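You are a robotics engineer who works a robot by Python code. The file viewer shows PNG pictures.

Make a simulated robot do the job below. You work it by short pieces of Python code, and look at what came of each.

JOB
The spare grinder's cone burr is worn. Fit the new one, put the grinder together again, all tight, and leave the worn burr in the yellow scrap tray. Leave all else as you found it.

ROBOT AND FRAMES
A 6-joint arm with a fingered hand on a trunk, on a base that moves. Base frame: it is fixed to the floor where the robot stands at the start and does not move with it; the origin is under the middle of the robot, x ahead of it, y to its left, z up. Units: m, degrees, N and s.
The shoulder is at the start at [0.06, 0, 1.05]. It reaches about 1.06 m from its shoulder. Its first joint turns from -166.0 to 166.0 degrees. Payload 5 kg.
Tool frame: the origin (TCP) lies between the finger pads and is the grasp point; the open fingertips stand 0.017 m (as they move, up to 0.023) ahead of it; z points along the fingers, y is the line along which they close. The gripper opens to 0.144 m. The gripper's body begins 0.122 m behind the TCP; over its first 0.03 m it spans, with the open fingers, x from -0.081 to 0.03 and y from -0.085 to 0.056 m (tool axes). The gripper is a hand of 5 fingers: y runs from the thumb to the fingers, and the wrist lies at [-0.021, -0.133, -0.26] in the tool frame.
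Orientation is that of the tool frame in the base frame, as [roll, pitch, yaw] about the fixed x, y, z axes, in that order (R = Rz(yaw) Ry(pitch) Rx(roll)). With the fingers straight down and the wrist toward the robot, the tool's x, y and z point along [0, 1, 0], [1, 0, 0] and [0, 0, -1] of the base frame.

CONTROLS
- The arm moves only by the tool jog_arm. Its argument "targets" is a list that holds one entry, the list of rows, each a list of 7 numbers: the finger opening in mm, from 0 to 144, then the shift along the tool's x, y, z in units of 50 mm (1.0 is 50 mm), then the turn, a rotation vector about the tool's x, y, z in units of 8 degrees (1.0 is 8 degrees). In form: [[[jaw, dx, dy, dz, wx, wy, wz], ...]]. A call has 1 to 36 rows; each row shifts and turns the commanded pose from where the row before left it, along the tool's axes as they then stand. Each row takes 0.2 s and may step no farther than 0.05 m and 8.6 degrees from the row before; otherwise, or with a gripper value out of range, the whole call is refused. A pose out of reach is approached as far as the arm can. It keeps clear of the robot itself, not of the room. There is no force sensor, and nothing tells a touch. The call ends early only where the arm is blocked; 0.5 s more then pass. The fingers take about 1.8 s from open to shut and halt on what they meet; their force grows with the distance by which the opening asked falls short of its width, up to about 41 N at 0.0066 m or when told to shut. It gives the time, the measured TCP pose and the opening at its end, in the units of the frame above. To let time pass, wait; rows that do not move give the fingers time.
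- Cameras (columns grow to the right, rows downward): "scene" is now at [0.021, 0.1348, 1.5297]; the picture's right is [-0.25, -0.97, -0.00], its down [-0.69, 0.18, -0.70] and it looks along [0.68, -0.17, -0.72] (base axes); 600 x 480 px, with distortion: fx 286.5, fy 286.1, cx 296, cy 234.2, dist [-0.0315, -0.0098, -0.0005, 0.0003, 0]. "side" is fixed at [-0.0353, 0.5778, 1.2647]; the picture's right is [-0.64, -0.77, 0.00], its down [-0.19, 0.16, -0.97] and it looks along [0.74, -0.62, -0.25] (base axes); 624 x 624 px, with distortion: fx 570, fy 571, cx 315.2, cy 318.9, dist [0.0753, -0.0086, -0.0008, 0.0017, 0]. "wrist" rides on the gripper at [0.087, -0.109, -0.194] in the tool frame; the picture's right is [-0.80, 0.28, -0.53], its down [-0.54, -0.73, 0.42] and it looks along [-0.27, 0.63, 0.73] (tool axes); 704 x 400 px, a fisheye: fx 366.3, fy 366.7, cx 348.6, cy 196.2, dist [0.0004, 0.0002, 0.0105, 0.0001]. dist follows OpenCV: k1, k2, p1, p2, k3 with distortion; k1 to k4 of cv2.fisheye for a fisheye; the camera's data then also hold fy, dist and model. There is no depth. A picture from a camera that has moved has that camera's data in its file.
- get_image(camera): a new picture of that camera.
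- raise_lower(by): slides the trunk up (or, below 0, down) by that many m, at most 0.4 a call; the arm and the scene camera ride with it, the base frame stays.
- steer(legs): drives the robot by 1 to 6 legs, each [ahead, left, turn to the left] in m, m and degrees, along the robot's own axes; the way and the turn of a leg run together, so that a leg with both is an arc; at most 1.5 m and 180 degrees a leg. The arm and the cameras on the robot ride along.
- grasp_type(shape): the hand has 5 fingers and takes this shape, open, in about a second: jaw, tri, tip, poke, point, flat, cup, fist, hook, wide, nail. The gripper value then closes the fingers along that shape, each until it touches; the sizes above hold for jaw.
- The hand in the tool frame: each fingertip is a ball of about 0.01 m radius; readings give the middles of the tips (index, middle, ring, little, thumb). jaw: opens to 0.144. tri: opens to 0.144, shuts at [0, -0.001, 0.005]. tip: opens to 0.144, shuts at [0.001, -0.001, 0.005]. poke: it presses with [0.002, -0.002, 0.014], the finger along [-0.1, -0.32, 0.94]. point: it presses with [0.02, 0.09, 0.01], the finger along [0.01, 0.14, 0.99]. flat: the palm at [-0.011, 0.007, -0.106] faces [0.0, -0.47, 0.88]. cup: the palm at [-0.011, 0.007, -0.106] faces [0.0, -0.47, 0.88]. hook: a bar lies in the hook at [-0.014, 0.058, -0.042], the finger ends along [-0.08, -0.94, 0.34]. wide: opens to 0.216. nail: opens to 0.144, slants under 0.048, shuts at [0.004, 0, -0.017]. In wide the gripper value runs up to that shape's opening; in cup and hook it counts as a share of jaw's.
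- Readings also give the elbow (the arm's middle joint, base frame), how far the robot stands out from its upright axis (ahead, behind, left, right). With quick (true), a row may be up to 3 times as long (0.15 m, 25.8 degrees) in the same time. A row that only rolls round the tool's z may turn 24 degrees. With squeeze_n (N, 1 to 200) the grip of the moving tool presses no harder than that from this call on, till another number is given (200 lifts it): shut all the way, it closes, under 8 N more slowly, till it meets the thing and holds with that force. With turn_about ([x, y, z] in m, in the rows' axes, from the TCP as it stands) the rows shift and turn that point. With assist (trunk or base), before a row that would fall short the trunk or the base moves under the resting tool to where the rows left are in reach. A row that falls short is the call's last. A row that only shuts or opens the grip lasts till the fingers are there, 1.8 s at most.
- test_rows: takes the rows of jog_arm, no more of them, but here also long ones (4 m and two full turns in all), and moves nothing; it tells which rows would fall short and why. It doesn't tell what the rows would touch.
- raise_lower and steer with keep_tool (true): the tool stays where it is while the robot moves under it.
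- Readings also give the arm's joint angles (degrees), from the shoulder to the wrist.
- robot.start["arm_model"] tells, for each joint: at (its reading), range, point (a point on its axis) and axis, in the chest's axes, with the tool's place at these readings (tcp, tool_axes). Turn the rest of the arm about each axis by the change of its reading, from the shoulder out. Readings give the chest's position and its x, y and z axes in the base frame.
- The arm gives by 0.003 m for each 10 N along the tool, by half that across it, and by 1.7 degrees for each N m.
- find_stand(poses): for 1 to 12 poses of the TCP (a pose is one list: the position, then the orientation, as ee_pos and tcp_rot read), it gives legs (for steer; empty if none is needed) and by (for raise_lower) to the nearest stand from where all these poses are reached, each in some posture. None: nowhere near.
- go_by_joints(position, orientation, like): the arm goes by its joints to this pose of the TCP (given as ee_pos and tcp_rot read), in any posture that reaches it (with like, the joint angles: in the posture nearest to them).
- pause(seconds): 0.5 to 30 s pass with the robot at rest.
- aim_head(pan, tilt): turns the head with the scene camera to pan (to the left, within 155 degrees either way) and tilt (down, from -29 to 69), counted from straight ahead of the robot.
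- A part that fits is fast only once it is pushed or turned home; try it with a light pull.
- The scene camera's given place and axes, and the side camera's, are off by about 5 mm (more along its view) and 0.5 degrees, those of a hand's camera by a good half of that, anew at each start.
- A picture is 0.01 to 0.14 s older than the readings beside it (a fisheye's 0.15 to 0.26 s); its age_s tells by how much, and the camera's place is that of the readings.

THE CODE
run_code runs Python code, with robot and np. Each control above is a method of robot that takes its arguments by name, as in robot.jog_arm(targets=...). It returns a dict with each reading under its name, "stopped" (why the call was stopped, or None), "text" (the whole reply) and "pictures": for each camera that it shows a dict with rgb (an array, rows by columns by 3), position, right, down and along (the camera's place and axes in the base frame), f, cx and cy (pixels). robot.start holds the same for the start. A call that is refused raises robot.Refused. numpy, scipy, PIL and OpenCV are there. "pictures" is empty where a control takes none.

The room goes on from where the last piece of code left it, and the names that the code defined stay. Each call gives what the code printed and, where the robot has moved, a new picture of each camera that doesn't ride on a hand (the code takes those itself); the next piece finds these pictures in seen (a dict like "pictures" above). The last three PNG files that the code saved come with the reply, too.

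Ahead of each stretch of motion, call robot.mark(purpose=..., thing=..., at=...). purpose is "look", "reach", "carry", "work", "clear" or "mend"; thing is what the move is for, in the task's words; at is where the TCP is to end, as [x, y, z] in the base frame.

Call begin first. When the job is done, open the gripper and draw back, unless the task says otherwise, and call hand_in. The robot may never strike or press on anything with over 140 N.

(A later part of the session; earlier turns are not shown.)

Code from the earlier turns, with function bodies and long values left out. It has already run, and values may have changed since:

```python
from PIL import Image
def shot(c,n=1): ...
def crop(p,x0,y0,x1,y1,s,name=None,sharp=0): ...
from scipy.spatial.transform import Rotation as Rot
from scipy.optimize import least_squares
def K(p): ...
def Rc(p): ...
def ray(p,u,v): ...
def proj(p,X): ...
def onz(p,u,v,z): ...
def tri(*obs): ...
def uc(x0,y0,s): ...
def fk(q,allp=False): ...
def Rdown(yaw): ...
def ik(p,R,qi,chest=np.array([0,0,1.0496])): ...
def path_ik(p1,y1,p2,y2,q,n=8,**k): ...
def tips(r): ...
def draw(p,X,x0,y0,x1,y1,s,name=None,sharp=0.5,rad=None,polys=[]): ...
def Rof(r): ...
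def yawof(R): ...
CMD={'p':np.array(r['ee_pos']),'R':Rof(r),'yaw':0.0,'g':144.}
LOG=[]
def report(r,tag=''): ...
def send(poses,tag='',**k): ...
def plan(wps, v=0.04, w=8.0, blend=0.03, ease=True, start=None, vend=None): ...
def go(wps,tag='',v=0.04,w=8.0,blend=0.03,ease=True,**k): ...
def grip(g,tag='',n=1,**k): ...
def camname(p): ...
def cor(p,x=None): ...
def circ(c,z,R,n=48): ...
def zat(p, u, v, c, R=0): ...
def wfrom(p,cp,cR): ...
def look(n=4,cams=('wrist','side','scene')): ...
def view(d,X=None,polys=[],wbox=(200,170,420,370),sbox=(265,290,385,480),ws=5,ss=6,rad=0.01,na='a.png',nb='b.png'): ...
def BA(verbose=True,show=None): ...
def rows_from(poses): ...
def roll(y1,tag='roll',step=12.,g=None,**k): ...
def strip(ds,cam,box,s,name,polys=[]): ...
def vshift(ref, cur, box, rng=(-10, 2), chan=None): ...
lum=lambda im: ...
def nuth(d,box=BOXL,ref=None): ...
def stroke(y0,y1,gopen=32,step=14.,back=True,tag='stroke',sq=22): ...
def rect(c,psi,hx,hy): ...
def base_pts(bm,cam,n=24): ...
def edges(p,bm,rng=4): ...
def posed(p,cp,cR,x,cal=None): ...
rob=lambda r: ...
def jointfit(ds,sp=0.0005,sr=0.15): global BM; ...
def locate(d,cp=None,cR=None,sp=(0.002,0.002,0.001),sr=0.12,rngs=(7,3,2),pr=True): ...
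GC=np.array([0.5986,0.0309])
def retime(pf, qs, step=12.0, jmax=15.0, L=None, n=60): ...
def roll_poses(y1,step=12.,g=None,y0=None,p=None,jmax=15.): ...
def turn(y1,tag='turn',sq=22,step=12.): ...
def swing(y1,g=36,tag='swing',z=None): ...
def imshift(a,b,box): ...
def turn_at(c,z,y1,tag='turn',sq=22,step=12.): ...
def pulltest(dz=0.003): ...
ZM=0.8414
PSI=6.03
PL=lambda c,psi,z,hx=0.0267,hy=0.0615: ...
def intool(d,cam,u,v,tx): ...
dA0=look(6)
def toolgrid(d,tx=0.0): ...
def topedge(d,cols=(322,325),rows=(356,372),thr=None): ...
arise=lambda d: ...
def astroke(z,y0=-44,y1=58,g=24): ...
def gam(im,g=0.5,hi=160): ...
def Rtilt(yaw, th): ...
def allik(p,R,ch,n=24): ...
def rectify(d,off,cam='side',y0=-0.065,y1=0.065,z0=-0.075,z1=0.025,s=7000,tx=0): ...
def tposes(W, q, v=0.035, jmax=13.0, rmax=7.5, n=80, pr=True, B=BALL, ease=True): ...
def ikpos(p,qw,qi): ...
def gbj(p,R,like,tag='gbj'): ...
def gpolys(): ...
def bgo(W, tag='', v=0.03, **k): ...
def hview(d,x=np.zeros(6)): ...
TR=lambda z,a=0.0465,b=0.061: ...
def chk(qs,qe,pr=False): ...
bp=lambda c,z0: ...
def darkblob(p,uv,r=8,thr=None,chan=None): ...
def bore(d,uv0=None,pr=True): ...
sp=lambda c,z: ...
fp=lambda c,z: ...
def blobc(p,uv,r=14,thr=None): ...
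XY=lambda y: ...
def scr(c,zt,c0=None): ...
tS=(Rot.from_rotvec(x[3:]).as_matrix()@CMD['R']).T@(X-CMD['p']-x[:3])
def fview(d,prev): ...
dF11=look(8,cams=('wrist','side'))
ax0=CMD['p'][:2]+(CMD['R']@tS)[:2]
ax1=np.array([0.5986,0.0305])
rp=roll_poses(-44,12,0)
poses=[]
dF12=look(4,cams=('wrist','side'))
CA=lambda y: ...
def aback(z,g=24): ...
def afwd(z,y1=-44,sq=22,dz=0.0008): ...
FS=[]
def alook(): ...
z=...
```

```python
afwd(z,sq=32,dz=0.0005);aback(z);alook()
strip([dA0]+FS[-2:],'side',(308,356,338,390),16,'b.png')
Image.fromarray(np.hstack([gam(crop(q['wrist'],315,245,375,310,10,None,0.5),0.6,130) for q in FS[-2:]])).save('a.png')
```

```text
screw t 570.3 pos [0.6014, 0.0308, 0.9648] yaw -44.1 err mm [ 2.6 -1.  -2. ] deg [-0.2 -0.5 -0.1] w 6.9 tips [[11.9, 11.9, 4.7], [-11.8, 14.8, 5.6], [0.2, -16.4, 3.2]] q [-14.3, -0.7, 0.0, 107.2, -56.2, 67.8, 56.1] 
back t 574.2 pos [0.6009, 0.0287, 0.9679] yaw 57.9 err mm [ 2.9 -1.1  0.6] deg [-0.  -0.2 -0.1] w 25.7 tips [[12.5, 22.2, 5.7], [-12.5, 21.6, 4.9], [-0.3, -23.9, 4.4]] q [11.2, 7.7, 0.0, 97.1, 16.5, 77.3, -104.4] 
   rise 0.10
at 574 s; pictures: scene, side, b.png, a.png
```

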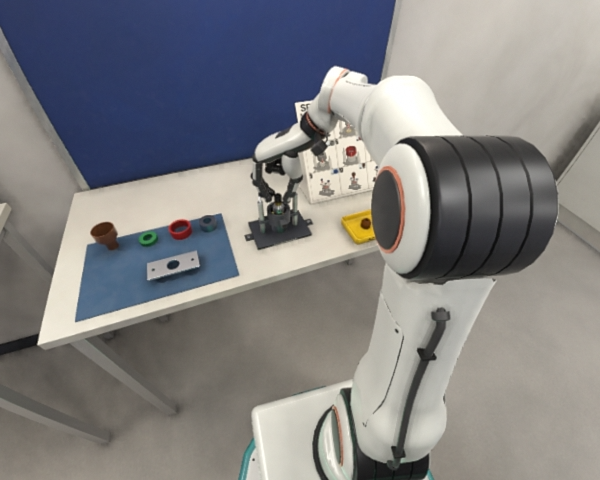

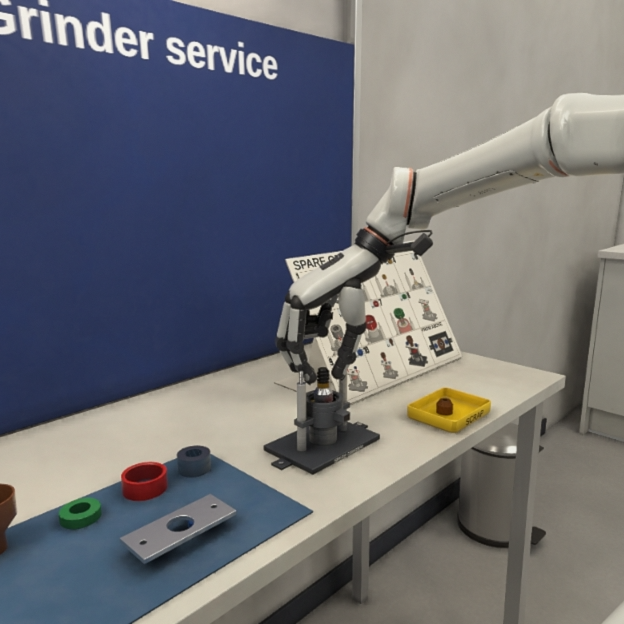

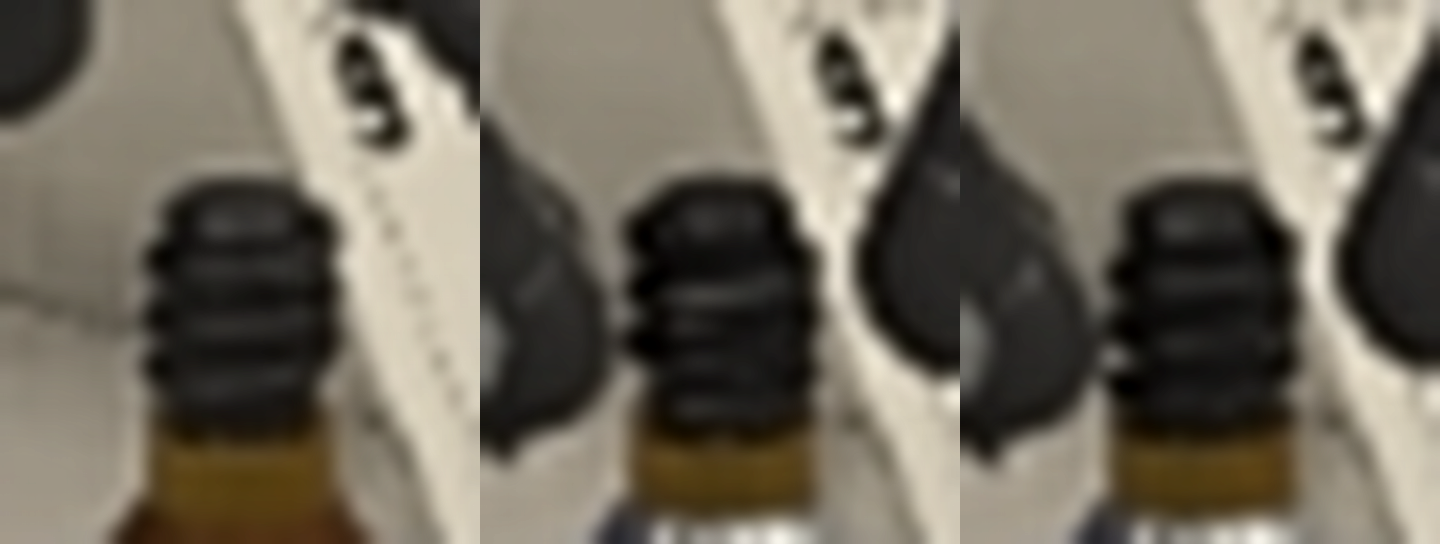

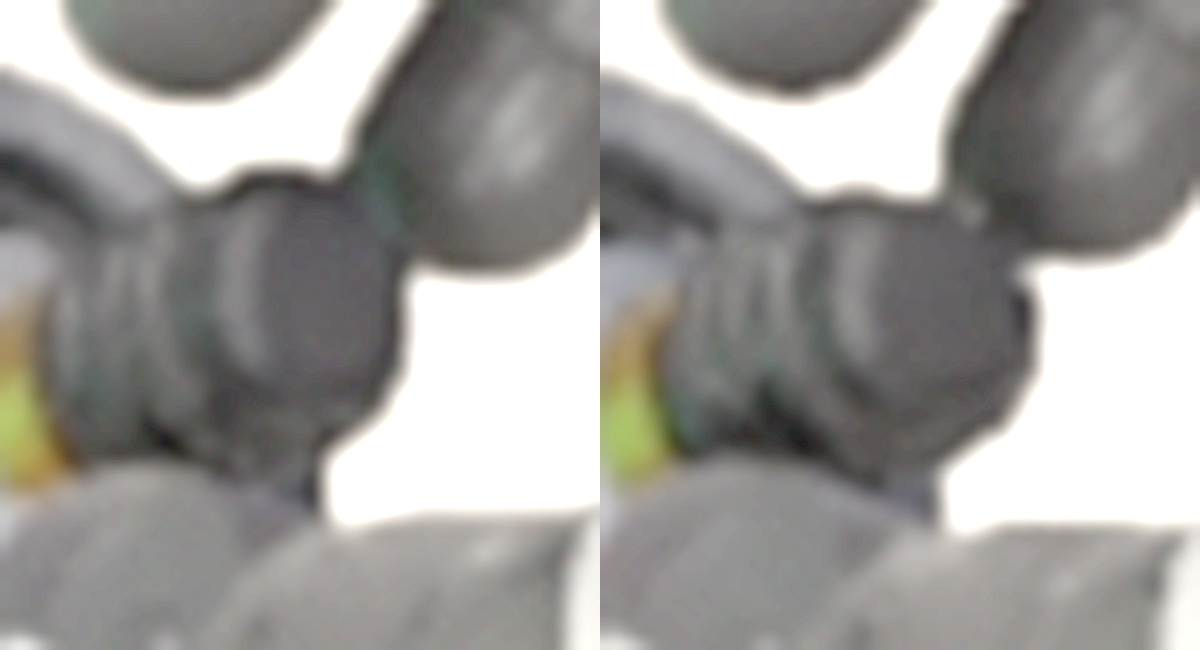

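```python
afwd(z,sq=40,dz=0.0003);aback(z);alook()
strip([dA0]+FS[-2:],'side',(308,356,338,390),16,'b.png')
Image.fromarray(np.hstack([gam(crop(q['wrist'],315,245,375,310,10,None,0.5),0.6,130) for q in FS[-2:]])).save('a.png')
```

```text
screw t 577.7 pos [0.5993, 0.0337, 0.9663] yaw -44.0 err mm [ 0.5  1.9 -0.7] deg [-0.1 -0.1 -0. ] w 8.4 tips [[12.1, 10.8, 5.3], [-17.2, 12.2, 4.0], [-5.6, -13.3, 2.1]] q [-14.4, -0.6, 0.0, 106.9, -55.9, 68.3, 55.4] 
back t 581.5 pos [0.5991, 0.0287, 0.9671] yaw 58.1 err mm [ 1.1 -1.1 -0.2] deg [-0.1 -0.4  0.1] w 23.8 tips [[11.9, 22.1, 6.1], [-13.3, 21.8, 5.2], [0.2, -23.1, 4.4]] q [11.2, 7.6, 0.0, 97.2, 16.4, 77.3, -104.5] 
   rise 0.08
at 582 s; pictures: scene, side, b.png, a.png
```

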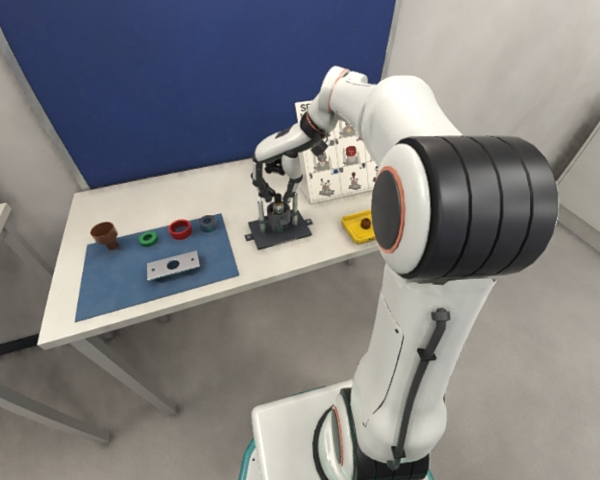

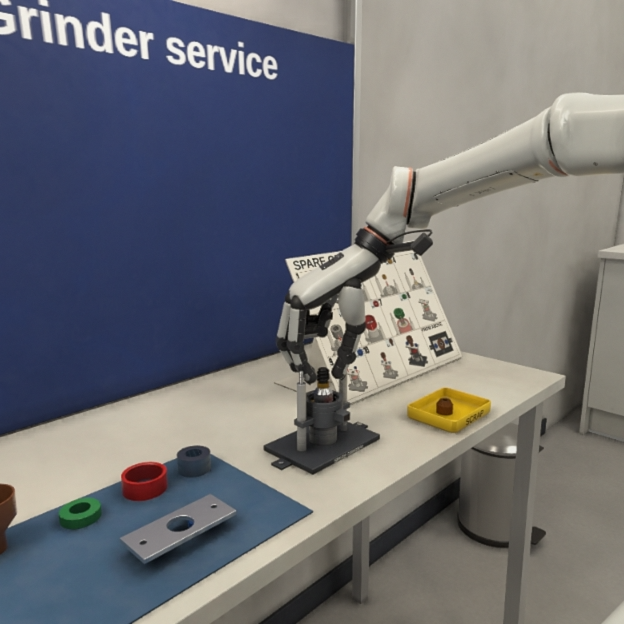

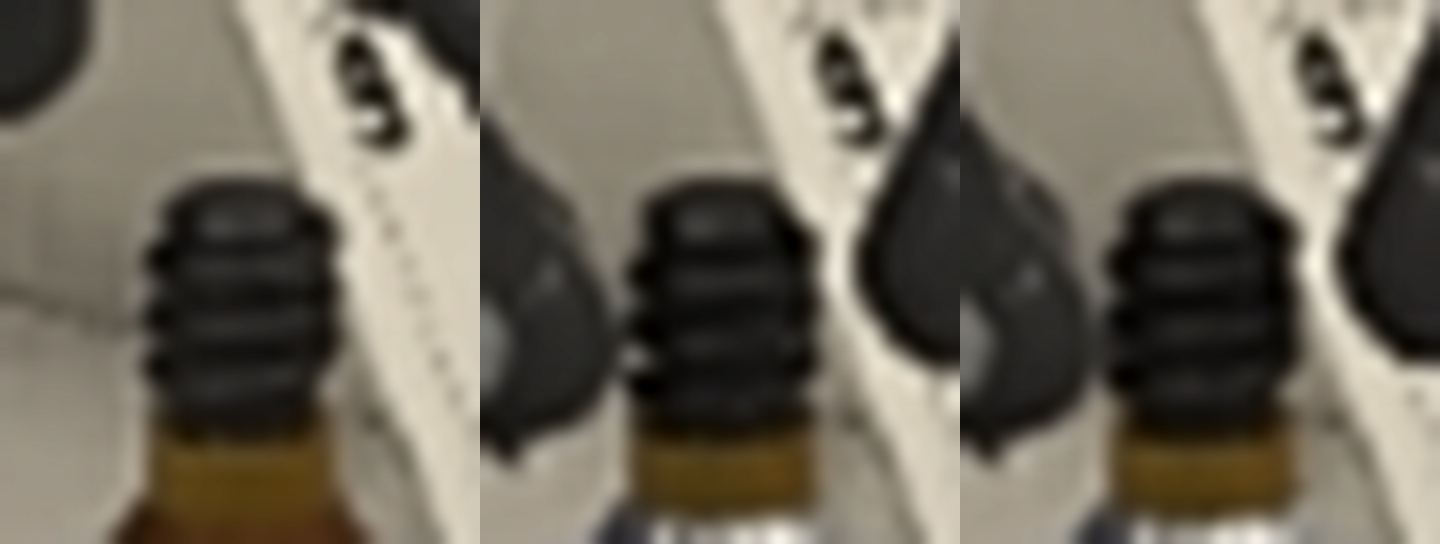

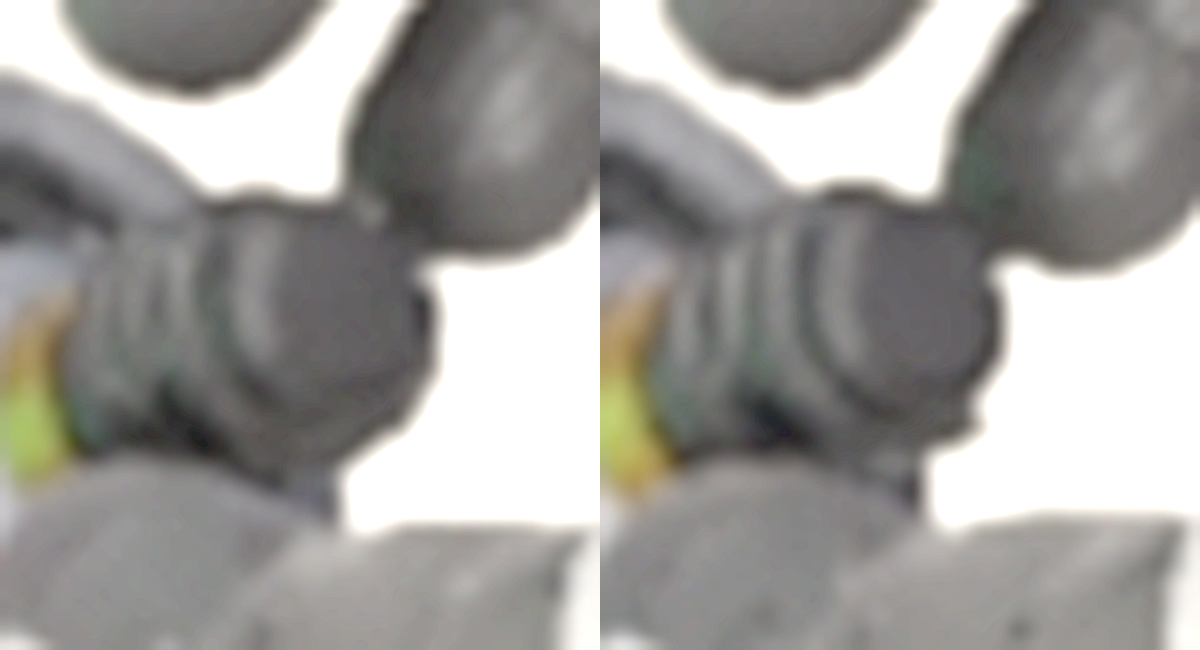

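```python
afwd(z,y1=24,sq=40,dz=0.0)
robot.mark(purpose='clear',thing='black feed screw',at=[*GC,1.02])
grip(26,'open')
dF20=look(8,cams=('wrist','side'));print(arise(dF20))
strip([dA0,FS[-1],dF20],'side',(308,356,338,390),16,'b.png')
```

```text
screw t 583.6 pos [0.597, 0.0255, 0.9657] yaw 24.0 err mm [-1.3 -5.  -1.6] deg [-0.1  0.2 -0. ] w 5.2 tips [[16.5, 11.4, 4.7], [-13.4, 9.1, 2.8], [-2.7, -12.2, 1.7]] q [6.3, -3.0, 0.0, 109.4, 12.4, 50.8, -57.6] 
open t 584.9 pos [0.6005, 0.031, 0.9686] yaw 23.8 err mm [2.2 0.5 1.3] deg [ 0.  -0.1 -0.2] w 25.9 tips [[11.8, 23.1, 6.3], [-11.9, 23.5, 5.9], [0.0, -25.0, 4.8]] q [5.9, -2.8, 0.0, 109.0, 12.5, 50.6, -57.1] 
0.05133221449696066
at 585 s; pictures: scene, side, b.png
```

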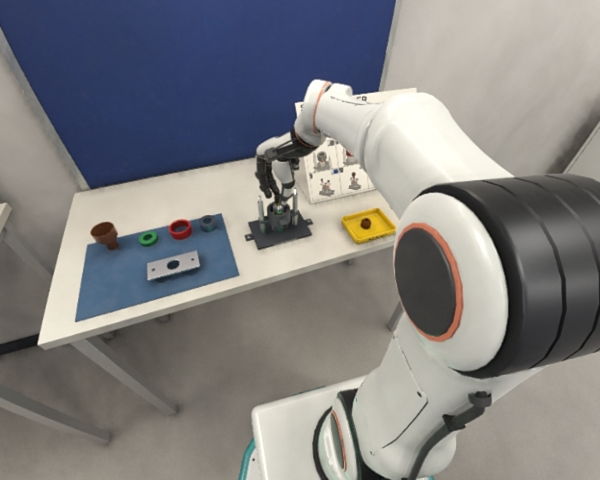

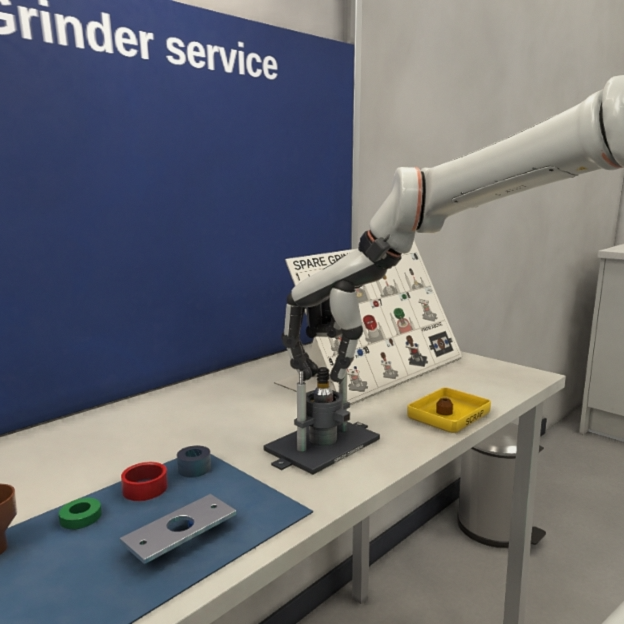

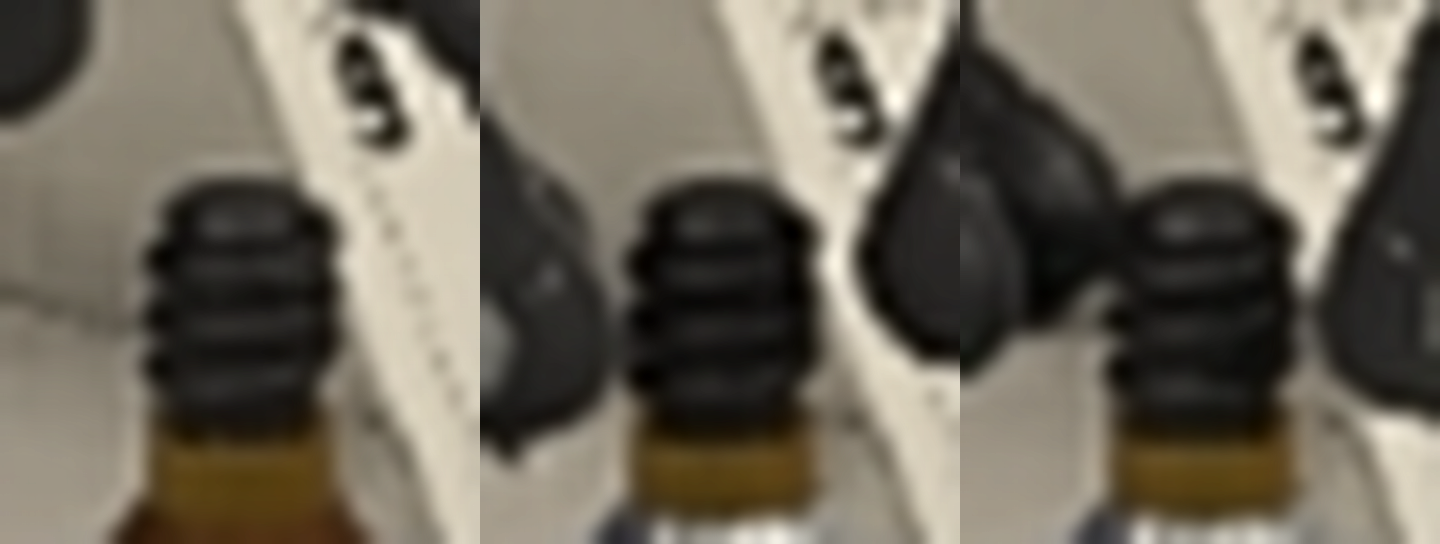

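```python
PBa=np.array([0.6605,0.2278])
robot.mark(purpose='reach',thing='ring burr',at=[*PBa,0.867])
go([(np.r_[CMD['p'][:2],1.02],24,30),(np.r_[PBa+[-0.012,-0.04],1.0],10,60),(np.r_[PBa,0.945],PSI,64),(np.r_[PBa,0.895],PSI,64)],'to ring',v=0.035,blend=0.025)
dR2=look(4,cams=('wrist','side'))
rb=lambda c,z:[circ(c,z,0.0233),circ(c,z+0.0252,0.0233),circ(c,z+0.0252,0.012)]
draw(cor(dR2['wrist']),dR2['tips'][[0,1,4]],240,190,420,370,6,'a.png',polys=rb(PBa,ZM),rad=0.0095);
draw(cor(dR2['side']),dR2['tips'][[0,1,4]],150,415,240,490,11,'b.png',polys=rb(PBa,ZM),rad=0.0095);
for L in LOG:
    if 150<L[2]['time_s']<265 and L[0]!='astroke': print(L[0],L[2]['time_s'],L[1]['p'].round(4),'%.0f'%L[1]['yaw'],L[1]['g'],((np.array(L[2]['ee_pos'])-L[1]['p'])*1000).round(1),L[2]['grip_width'],(np.array(L[2]['fingertips'])[[0,1,4]]*1000).round(1).tolist())
```

```text
to ring t 588.4 pos [0.6623, 0.2281, 0.8966] yaw 6.1 err mm [1.8 0.3 1.6] deg [-0.3  0.1  0.1] w 61.7 tips [[12.8, 41.6, 5.5], [-12.0, 42.3, 6.2], [0.4, -42.7, 3.6]] q [-22.2, 12.6, 0.0, 101.0, -28.2, 37.1, 19.4] 
swing 151.8 [ 0.6041 -0.0156  0.9823] -125 36 [0.2 0.3 1.2] 0.0342 [[12.9, 28.0, 6.1], [-12.3, 26.9, 5.8], [0.0, -29.1, 4.6]]
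turn 157.8 [ 0.6041 -0.0156  0.9823] 105 0 [ 2.9 -1.9  2.4] 0.0142 [[11.5, 16.4, 6.7], [-12.4, 15.6, 3.7], [0.9, -19.7, 5.5]]
swing 164.1 [ 0.6041 -0.0156  0.9829] -125 36 [1.8 0.8 3.4] 0.0366 [[11.7, 28.7, 6.5], [-12.0, 27.6, 4.9], [0.8, -28.8, 3.9]]
turn 170.3 [ 0.6041 -0.0156  0.9829] 105 0 [ 3.7 -2.3  1.3] 0.0166 [[11.6, 17.8, 4.9], [-13.2, 13.8, 5.1], [-0.5, -19.1, 4.0]]
pull 171.3 [ 0.6041 -0.0156  0.9879] 105 0.0 [ 3.2 -4.  -0.2] 0.0163 [[11.9, 19.9, 4.3], [-13.2, 13.8, 5.1], [-0.5, -19.1, 4.0]]
lift 172.8 [ 0.6034 -0.0138  1.012 ] 105 0.0 [1.  1.2 0.7] 0.0169 [[13.4, 20.1, 5.6], [-11.9, 15.3, 5.0], [-0.7, -18.2, 3.0]]
carry 177.1 [0.52  0.29  0.867] 0 0.0 [0.9 0.4 1.1] 0.0158 [[13.4, 20.1, 5.6], [-12.8, 14.5, 5.8], [-0.3, -17.5, 3.8]]
set 178.0 [0.52   0.29   0.8585] 0 0.0 [ 1.8 -0.9  2.8] 0.0172 [[13.2, 19.5, 4.8], [-12.8, 15.7, 5.1], [-0.7, -18.0, 3.2]]
open 179.6 [0.52   0.29   0.8585] 0 36 [ 2.4 -0.5  0.5] 0.036 [[11.4, 25.5, 3.7], [-12.7, 20.4, 2.5], [1.0, -16.0, -0.5]]
toPlate 183.5 [0.5986 0.0309 1.005 ] 6 78.0 [0.8 0.9 0.5] 0.0774 [[13.4, 49.3, 6.5], [-12.3, 49.1, 5.8], [-0.4, -50.1, 4.1]]
down 185.0 [0.5986 0.0294 0.9662] 6 72.0 [1.2 2.  2.1] 0.0712 [[12.0, 45.8, 5.7], [-12.0, 46.6, 5.4], [-0.3, -46.9, 3.3]]
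close 186.7 [0.5986 0.0294 0.9662] 6 0 [2.1 2.1 0.2] 0.0485 [[12.7, 33.6, 4.9], [-12.6, 34.1, 5.0], [-0.1, -35.8, 4.0]]
lift 188.1 [0.5986 0.0294 0.9742] 6 0.0 [1.3 1.2 2. ] 0.0485 [[12.7, 33.6, 4.9], [-12.6, 34.1, 5.0], [1.4, -36.6, 4.2]]
carry 192.7 [0.5232 0.3211 0.875 ] 6 0.0 [0.9 2.6 0.7] 0.0485 [[12.3, 33.4, 5.1], [-12.0, 33.4, 4.4], [1.4, -36.6, 4.2]]
set 193.9 [0.5232 0.3211 0.8648] 6 0.0 [ 2.3 -0.4  1.4] 0.0487 [[12.3, 33.4, 5.1], [-12.0, 33.4, 4.4], [1.4, -36.6, 4.2]]
open 195.6 [0.5232 0.3211 0.8648] 6 72 [ 0.6 -0.   0.3] 0.072 [[11.2, 45.9, 4.3], [-11.8, 46.1, 6.2], [0.7, -46.9, 4.4]]
toGreen 199.4 [0.5986 0.0309 0.995 ] 6 56.0 [2.5 0.4 1.4] 0.0569 [[11.4, 37.8, 5.3], [-12.0, 37.6, 6.3], [0.1, -38.2, 4.0]]
down 201.1 [0.598  0.0309 0.9625] 6 54.0 [3.1 0.9 1. ] 0.0554 [[12.5, 36.2, 4.8], [-12.0, 36.9, 5.5], [0.1, -38.2, 4.0]]
close 202.2 [0.598  0.0309 0.9625] 6 0 [ 3.6 -0.4  3.1] 0.0412 [[12.4, 29.0, 5.7], [-12.1, 31.0, 5.3], [-0.5, -32.6, 4.5]]
lift 203.3 [0.598  0.0309 0.9695] 6 0.0 [1.5 0.5 1.7] 0.0371 [[12.6, 28.0, 6.7], [-12.2, 28.8, 5.3], [0.5, -30.4, 3.6]]
lift 205.0 [0.598  0.0309 0.9985] 6 0.0 [ 2.2 -0.7  2.7] 0.0371 [[12.5, 27.9, 4.5], [-12.2, 28.8, 5.3], [0.5, -30.4, 3.6]]
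carry 209.5 [0.645 0.395 0.872] 6 0.0 [0.8 0.8 3.3] 0.0368 [[11.5, 27.1, 4.8], [-12.2, 28.8, 5.3], [0.5, -30.4, 3.6]]
set 210.4 [0.645  0.395  0.8622] 6 0.0 [1.9 0.5 2.5] 0.0368 [[12.1, 28.0, 5.0], [-12.2, 28.8, 5.3], [0.5, -30.4, 3.6]]
open 212.0 [0.645  0.395  0.8622] 6 60 [1.6 0.2 2.2] 0.0596 [[11.6, 39.7, 5.2], [-11.6, 40.2, 6.1], [0.1, -41.9, 4.3]]
toRed 216.0 [0.598  0.0309 0.995 ] 6 74.0 [2.  0.  0.6] 0.0724 [[11.4, 46.6, 6.1], [-12.6, 47.2, 6.0], [-0.2, -47.5, 3.4]]
down 217.6 [0.5986 0.0307 0.944 ] 6 76.0 [ 1.8 -0.5  2.2] 0.0742 [[11.4, 46.6, 6.1], [-12.6, 47.2, 6.0], [0.3, -49.2, 4.0]]
close 218.9 [0.5986 0.0307 0.944 ] 6 0 [ 2.  -0.6  2.5] 0.0507 [[13.3, 32.6, 5.9], [-12.1, 34.2, 5.5], [0.3, -40.4, 3.7]]
lift 220.3 [0.5986 0.0307 0.949 ] 6 0.0 [0.6 0.6 4.5] 0.0493 [[11.8, 33.0, 5.3], [-12.1, 34.2, 5.5], [-0.2, -37.8, 3.5]]
lift 221.4 [0.5986 0.0307 0.972 ] 6 0.0 [0.6 0.9 1.8] 0.0493 [[11.8, 33.0, 5.3], [-12.1, 34.2, 5.5], [-0.2, -37.8, 3.5]]
lift 222.8 [0.5986 0.0307 1.014 ] 6 0.0 [1.2 1.3 1.4] 0.0493 [[11.8, 33.0, 5.3], [-12.1, 34.2, 5.5], [-0.2, -37.8, 3.5]]
carry 226.4 [0.655 0.305 0.873] 6 0.0 [ 2.2  1.4 -1.7] 0.0496 [[11.8, 33.0, 5.3], [-12.1, 34.2, 5.5], [-0.2, -37.8, 3.5]]
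set 227.3 [0.655  0.305  0.8632] 6 0.0 [3.5 0.8 2.4] 0.0497 [[11.8, 33.0, 5.3], [-12.1, 34.2, 5.5], [-0.2, -37.8, 3.5]]
open 229.0 [0.655  0.305  0.8632] 6 74 [2.2 0.3 1. ] 0.0741 [[12.4, 47.4, 5.6], [-12.3, 46.8, 6.3], [-0.7, -48.7, 4.1]]
toRing 232.5 [0.5986 0.0307 0.99  ] 6 64.0 [ 1.5 -0.9  0. ] 0.0649 [[12.3, 42.3, 4.7], [-12.6, 42.2, 5.7], [0.9, -44.8, 4.0]]
down 234.0 [0.5988 0.0313 0.9435] 6 64.0 [2.1 0.1 3. ] 0.0649 [[12.3, 42.3, 4.7], [-12.6, 42.2, 5.7], [0.9, -44.8, 4.0]]
close 235.7 [0.5988 0.0313 0.9435] 6 0 [2.4 0.4 2.5] 0.0407 [[11.9, 28.4, 6.1], [-12.3, 28.5, 4.8], [-0.1, -32.2, 4.1]]
lift 237.0 [0.5988 0.0313 0.9495] 6 0.0 [ 2.9 -0.6  0.8] 0.0386 [[13.3, 27.1, 4.2], [-11.8, 27.9, 4.7], [0.4, -32.2, 3.6]]
lift 239.5 [0.5978 0.031  1.0185] 6 0.0 [2.7 0.5 0.9] 0.0386 [[13.3, 27.1, 4.2], [-11.8, 27.9, 4.7], [0.4, -32.2, 3.6]]
carry 243.2 [0.66  0.23  0.877] 6 0.0 [ 2.6 -1.   1.5] 0.0383 [[13.3, 27.1, 4.2], [-13.2, 27.9, 5.3], [0.4, -32.2, 3.6]]
set 244.2 [0.66  0.23  0.867] 6 0.0 [ 2.3 -0.1  3.7] 0.0381 [[13.5, 26.7, 4.6], [-13.2, 27.9, 5.3], [0.4, -32.2, 3.6]]
open 245.9 [0.66  0.23  0.867] 6 62 [ 2.4 -0.4  0.7] 0.0614 [[12.6, 40.8, 6.1], [-11.6, 41.0, 5.9], [-0.3, -43.0, 4.4]]
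toAuger 250.0 [0.5986 0.0309 0.995 ] -110 28.0 [2.1 1.  3.7] 0.0279 [[11.8, 23.7, 6.4], [-14.0, 24.5, 5.4], [0.5, -24.6, 4.0]]
down 252.9 [0.5988 0.0311 0.9685] -42 26.0 [ 1.5 -0.2  0.9] 0.0263 [[11.8, 22.7, 5.4], [-12.5, 22.9, 5.0], [-0.4, -23.6, 4.6]]
close 254.0 [0.5988 0.0311 0.9685] -42 0 [ 1.5 -0.1  0.7] 0.0104 [[13.2, 13.1, 5.4], [-11.6, 15.1, 5.0], [-0.4, -15.5, 3.6]]
pull 254.7 [0.5988 0.0311 0.9725] -42 0.0 [ 2.1  1.2 -1.6] 0.0098 [[13.2, 13.1, 5.4], [-12.9, 15.5, 5.6], [-0.4, -15.5, 3.6]]
turn 257.6 [0.5988 0.0311 0.969 ] 49 0 [ 0.7 -1.2  2. ] 0.009 [[13.2, 11.6, 4.4], [-13.0, 12.8, 5.1], [1.3, -15.8, 4.6]]
roll 258.3 [0.5988 0.0311 0.969 ] 58 0 [ 0.9 -1.4  2. ] 0.009 [[13.2, 11.6, 4.4], [-13.0, 12.8, 5.1], [1.3, -15.8, 4.6]]
open 260.4 [0.5988 0.0311 0.969 ] 58 24 [ 2.2 -0.7  0.9] 0.0261 [[11.7, 22.0, 6.2], [-12.8, 22.3, 4.6], [0.2, -23.9, 3.3]]
at 588 s; pictures: scene, side, a.png, b.png
```

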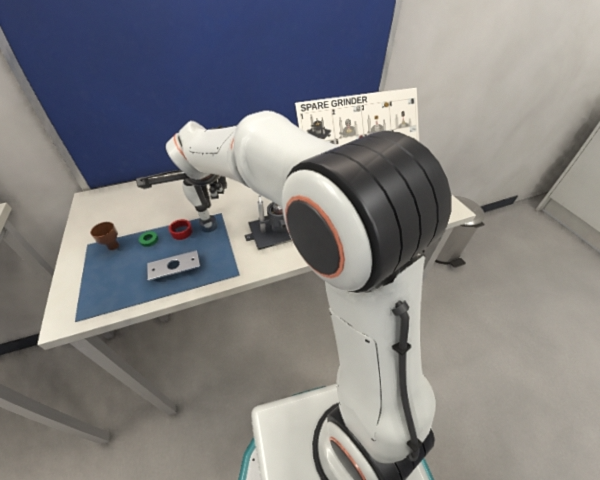

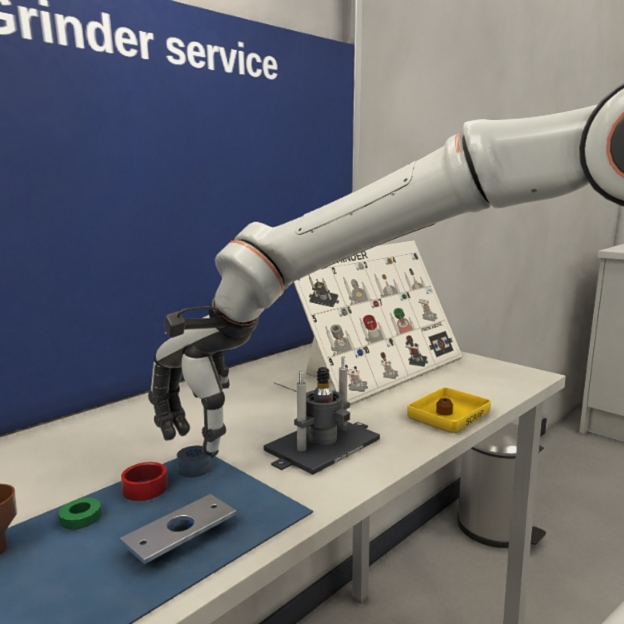

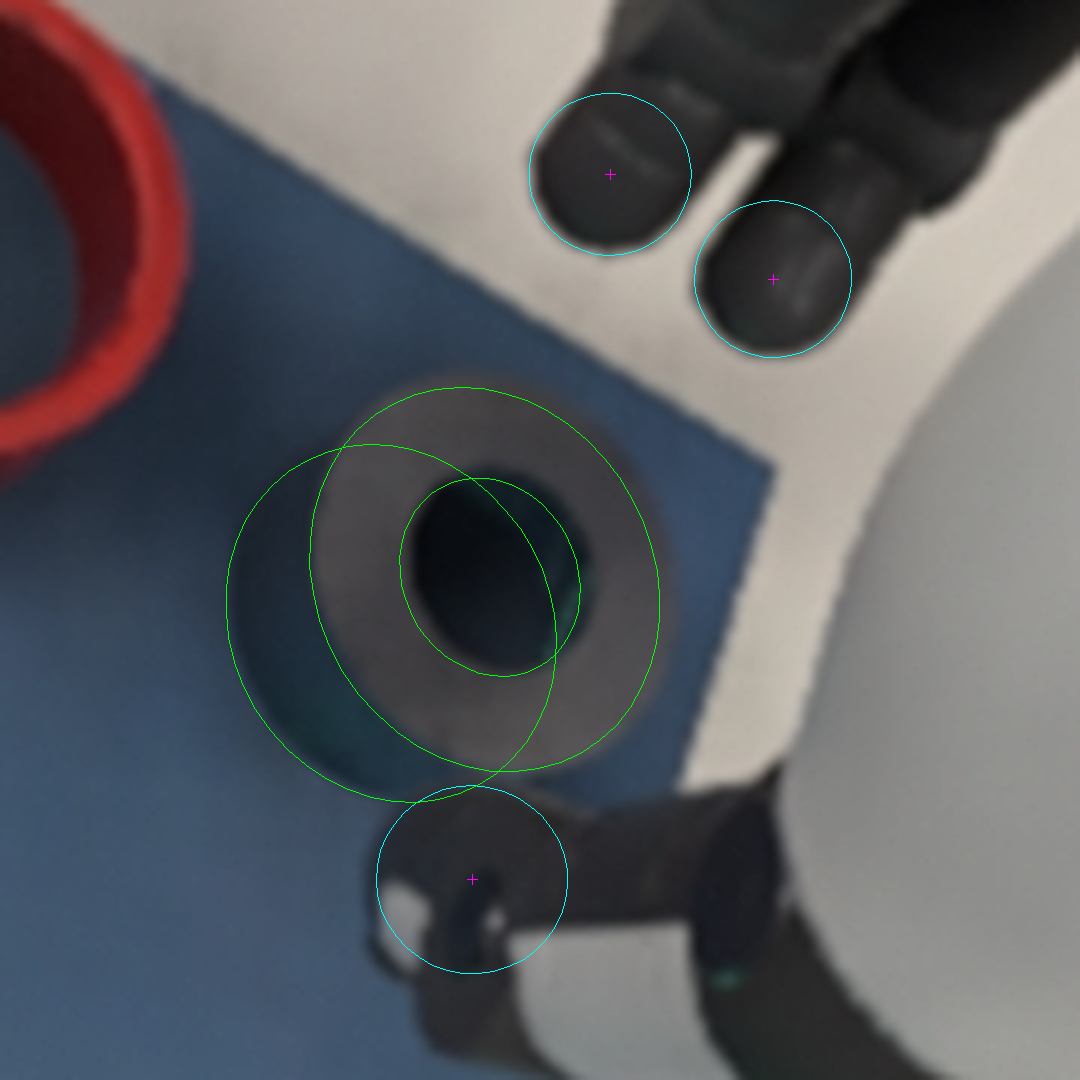

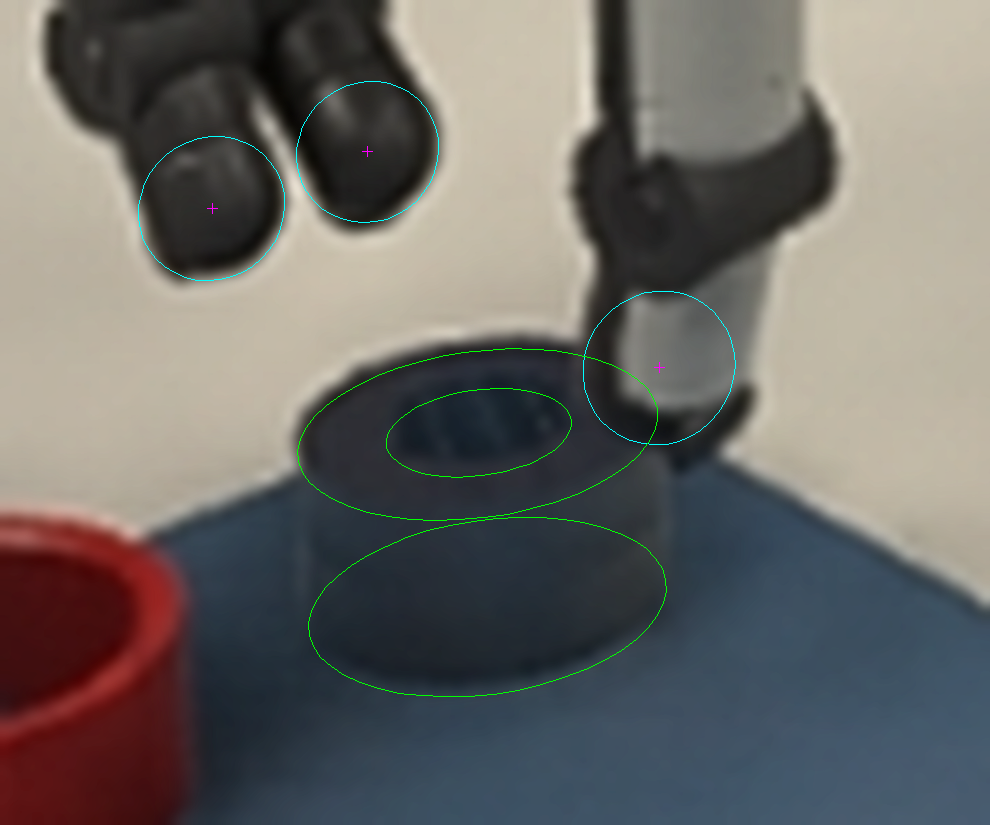

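```python
PBa=np.array([0.6625,0.2277])
go([(np.r_[PBa,0.8665],PSI,60)],'down',v=0.009)
robot.mark(purpose='carry',thing='ring burr',at=[*GC,0.9435])
grip(0,'shut',squeeze_n=20)
dR3=look(2,cams=('wrist',))
c4=GC+np.array([0.0005,0.0])
go([(np.r_[PBa,0.92],PSI,0),(np.r_[PBa+[-0.012,-0.03],1.03],PSI,0),(np.r_[c4,1.04],PSI,0),(np.r_[c4,0.999],PSI,0)],'carry',v=0.028,blend=0.025)
dR4=look(6,cams=('wrist','side'))
def rview(d,polys,wbox=(260,185,420,345),sbox=(285,325,365,415)):
    x=locate(d);w=posed(d['wrist'],d['cmd']['p'],d['cmd']['R'],x);s=cor(d['side'])
    Image.fromarray(gam(draw(w,None,*wbox,7,None,polys=polys),0.7,200)).save('a.png')
    Image.fromarray(gam(draw(s,None,*sbox,12,None,polys=polys),0.7,220)).save('b.png')
    return x,w,s
x,w,s=rview(dR4,rb(GC,0.974))
```

```text
down t 589.7 pos [0.6638, 0.2268, 0.8677] yaw 6.1 err mm [ 1.3 -0.9  1.2] deg [-0.3  0.2  0.1] w 60.3 tips [[12.9, 40.4, 5.7], [-12.0, 40.2, 5.6], [-0.4, -41.9, 3.9]] q [-22.1, 14.5, 0.0, 102.7, -29.1, 33.1, 22.7] 
shut t 591.0 pos [0.6638, 0.2268, 0.8681] yaw 6.0 err mm [ 1.3 -0.9  1.6] deg [-0.2  0.1 -0. ] w 37.6 tips [[13.0, 23.5, 5.9], [-12.2, 25.1, 6.3], [0.5, -37.9, 3.9]] q [-22.1, 14.5, 0.0, 102.8, -29.1, 33.0, 22.8] 
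carry t 594.7 pos [0.6018, 0.0302, 0.9987] yaw 6.1 err mm [ 2.7 -0.7 -0.3] deg [-0.2  0.1  0.1] w 34.6 tips [[13.0, 23.5, 5.9], [-12.7, 25.2, 6.2], [-0.2, -36.0, 3.8]] q [0.6, -6.6, 0.0, 108.4, -6.9, 48.3, -22.5] 
loc off mm [-0.4  0.4 -2.1] deg [0.02 0.01 0.03] sides [12 11 18 24] med px 0.13 sd [0.3 0.3 0.4]
at 595 s; pictures: scene, side, a.png, b.png
```

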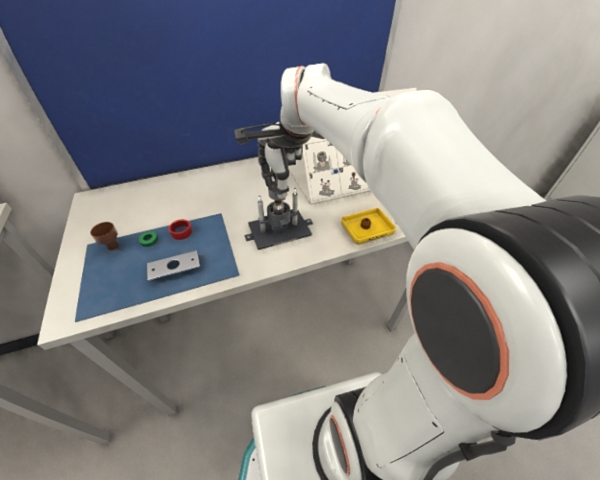

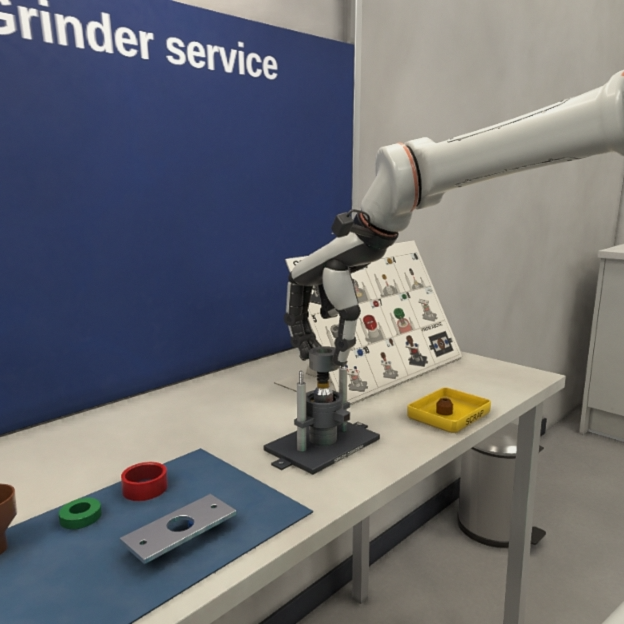

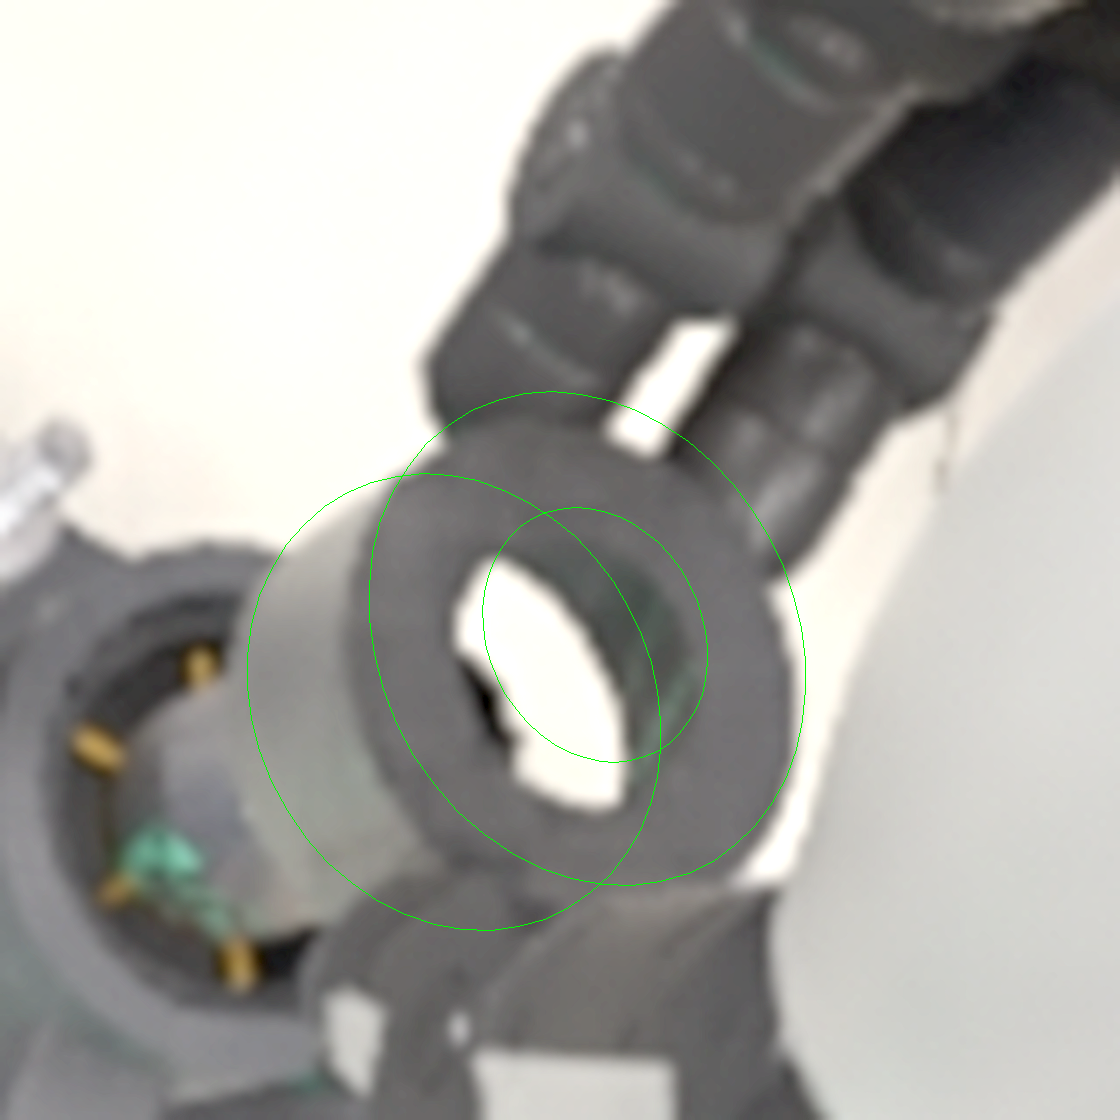

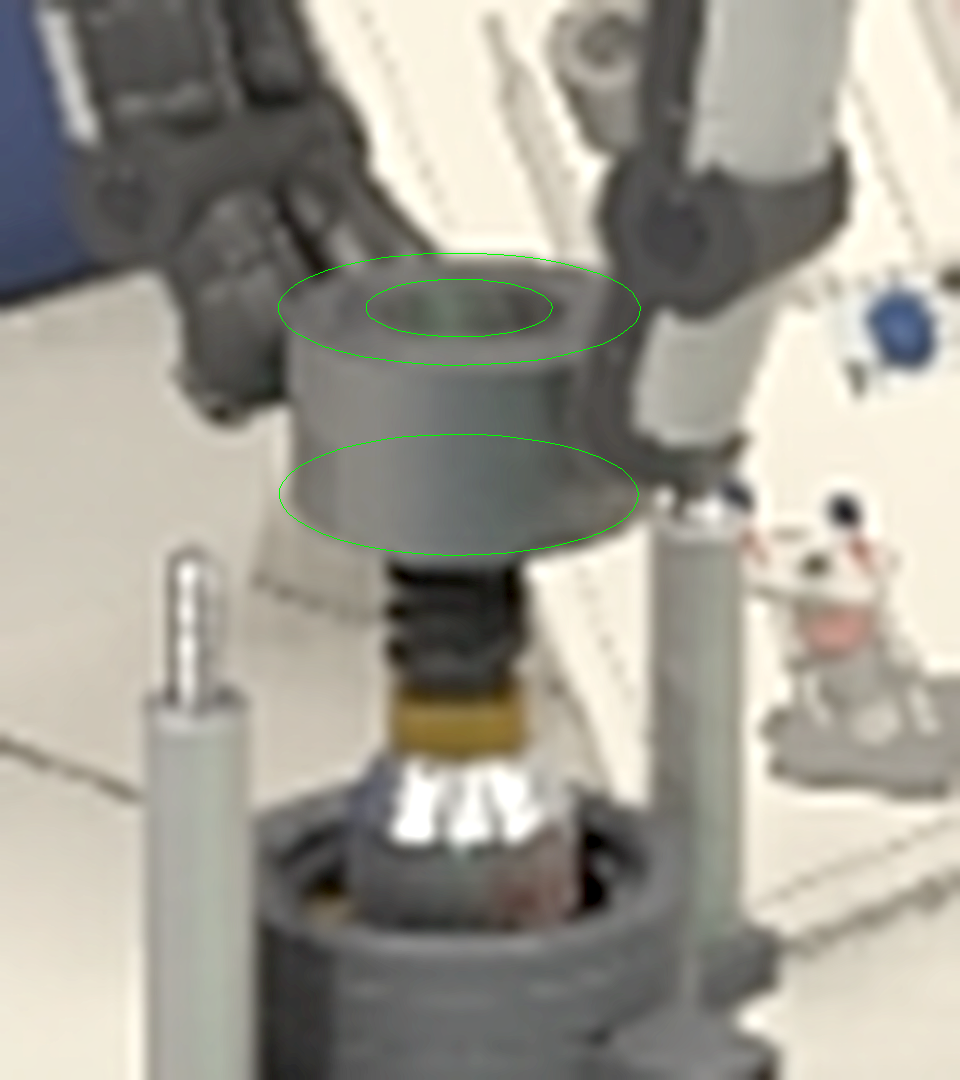

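```python
def tcirc(c,ab,h,R,n=360):
    Rm=Rot.from_rotvec([ab[0],ab[1],0]).as_matrix();a=np.linspace(0,2*np.pi,n)
    return np.array(c)+np.c_[R*np.cos(a),R*np.sin(a),np.full(n,h)]@Rm.T
def pdist(cam,C,uvs):
    U=proj(cam,C);out=[]
    for uv in uvs:
        i=np.argmin(((U[:-1]-uv)**2).sum(1));t=U[i+1]-U[i];t/=np.linalg.norm(t);out.append(np.cross(t,uv-U[i]) if False else t[0]*(uv-U[i])[1]-t[1]*(uv-U[i])[0])
    return out
def fitring(obs,c0,Rs,H):
    # obs: (camera, level 0 top / 1 bottom, index of radius, pixel list); c = centre of the top face
    def f(v):
        r=[]
        for cam,lv,k,uvs in obs: r+=pdist(cam,tcirc(v[:3],v[3:5],-H*lv,v[5+k]),np.array(uvs))
        return np.r_[r,(v[5:]-Rs)/0.001]
    v=least_squares(f,np.r_[c0,0,0,Rs],x_scale=np.r_[[.001]*3,.03,.03,[.001]*len(Rs)],loss='soft_l1',diff_step=None).x
    ax=Rot.from_rotvec([v[3],v[4],0]).apply([0,0,1])
    print('top off',((v[:2]-GC)*1000).round(1),'z %.4f'%v[2],'bottom off',(((v[:3]-H*ax)[:2]-GC)*1000).round(1),'lean deg toward x,y',np.degrees(ax[:2]).round(1),'R',(v[5:]*1000).round(1),'rms %.2f'%np.sqrt(np.mean(f(v)**2)))
    return v,ax
uw=uc(260,185,7);us=uc(285,325,12);W_=lambda L:[uw(*a) for a in L];S_=lambda L:[us(*a) for a in L]
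obs=[(w,0,0,W_([(350,640),(375,510),(440,440),(640,460),(770,590),(795,700),(780,810),(735,880),(380,775),(440,850)])),
(w,0,1,W_([(455,630),(485,560),(520,775),(580,808)])),(w,1,0,W_([(232,640),(260,570),(330,505),(240,780),(280,880)])),
(s,0,0,S_([(400,370),(470,372),(310,345),(470,260),(550,265),(281,315)])),(s,1,0,S_([(400,560),(470,565),(560,548),(630,520),(330,535),(296,495),(655,490)]))]
v,ax=fitring(obs,np.r_[GC-[0.003,0],0.998],np.array([0.0235,0.012]),0.0252)
PP_=[tcirc(v[:3],v[3:5],0,v[5]),tcirc(v[:3],v[3:5],0,v[6]),tcirc(v[:3],v[3:5],-0.0252,v[5])]
x,w,s=rview(dR4,PP_)
```

```text
top off [-3.7 -0.1] z 0.9992 bottom off [-4.2  0.2] lean deg toward x,y [ 1.1 -0.6] R [24.  13.1] rms 0.61
loc off mm [-0.4  0.4 -2.1] deg [0.02 0.01 0.03] sides [12 11 18 24] med px 0.13 sd [0.3 0.3 0.4]
at 595 s; pictures: a.png, b.png
```

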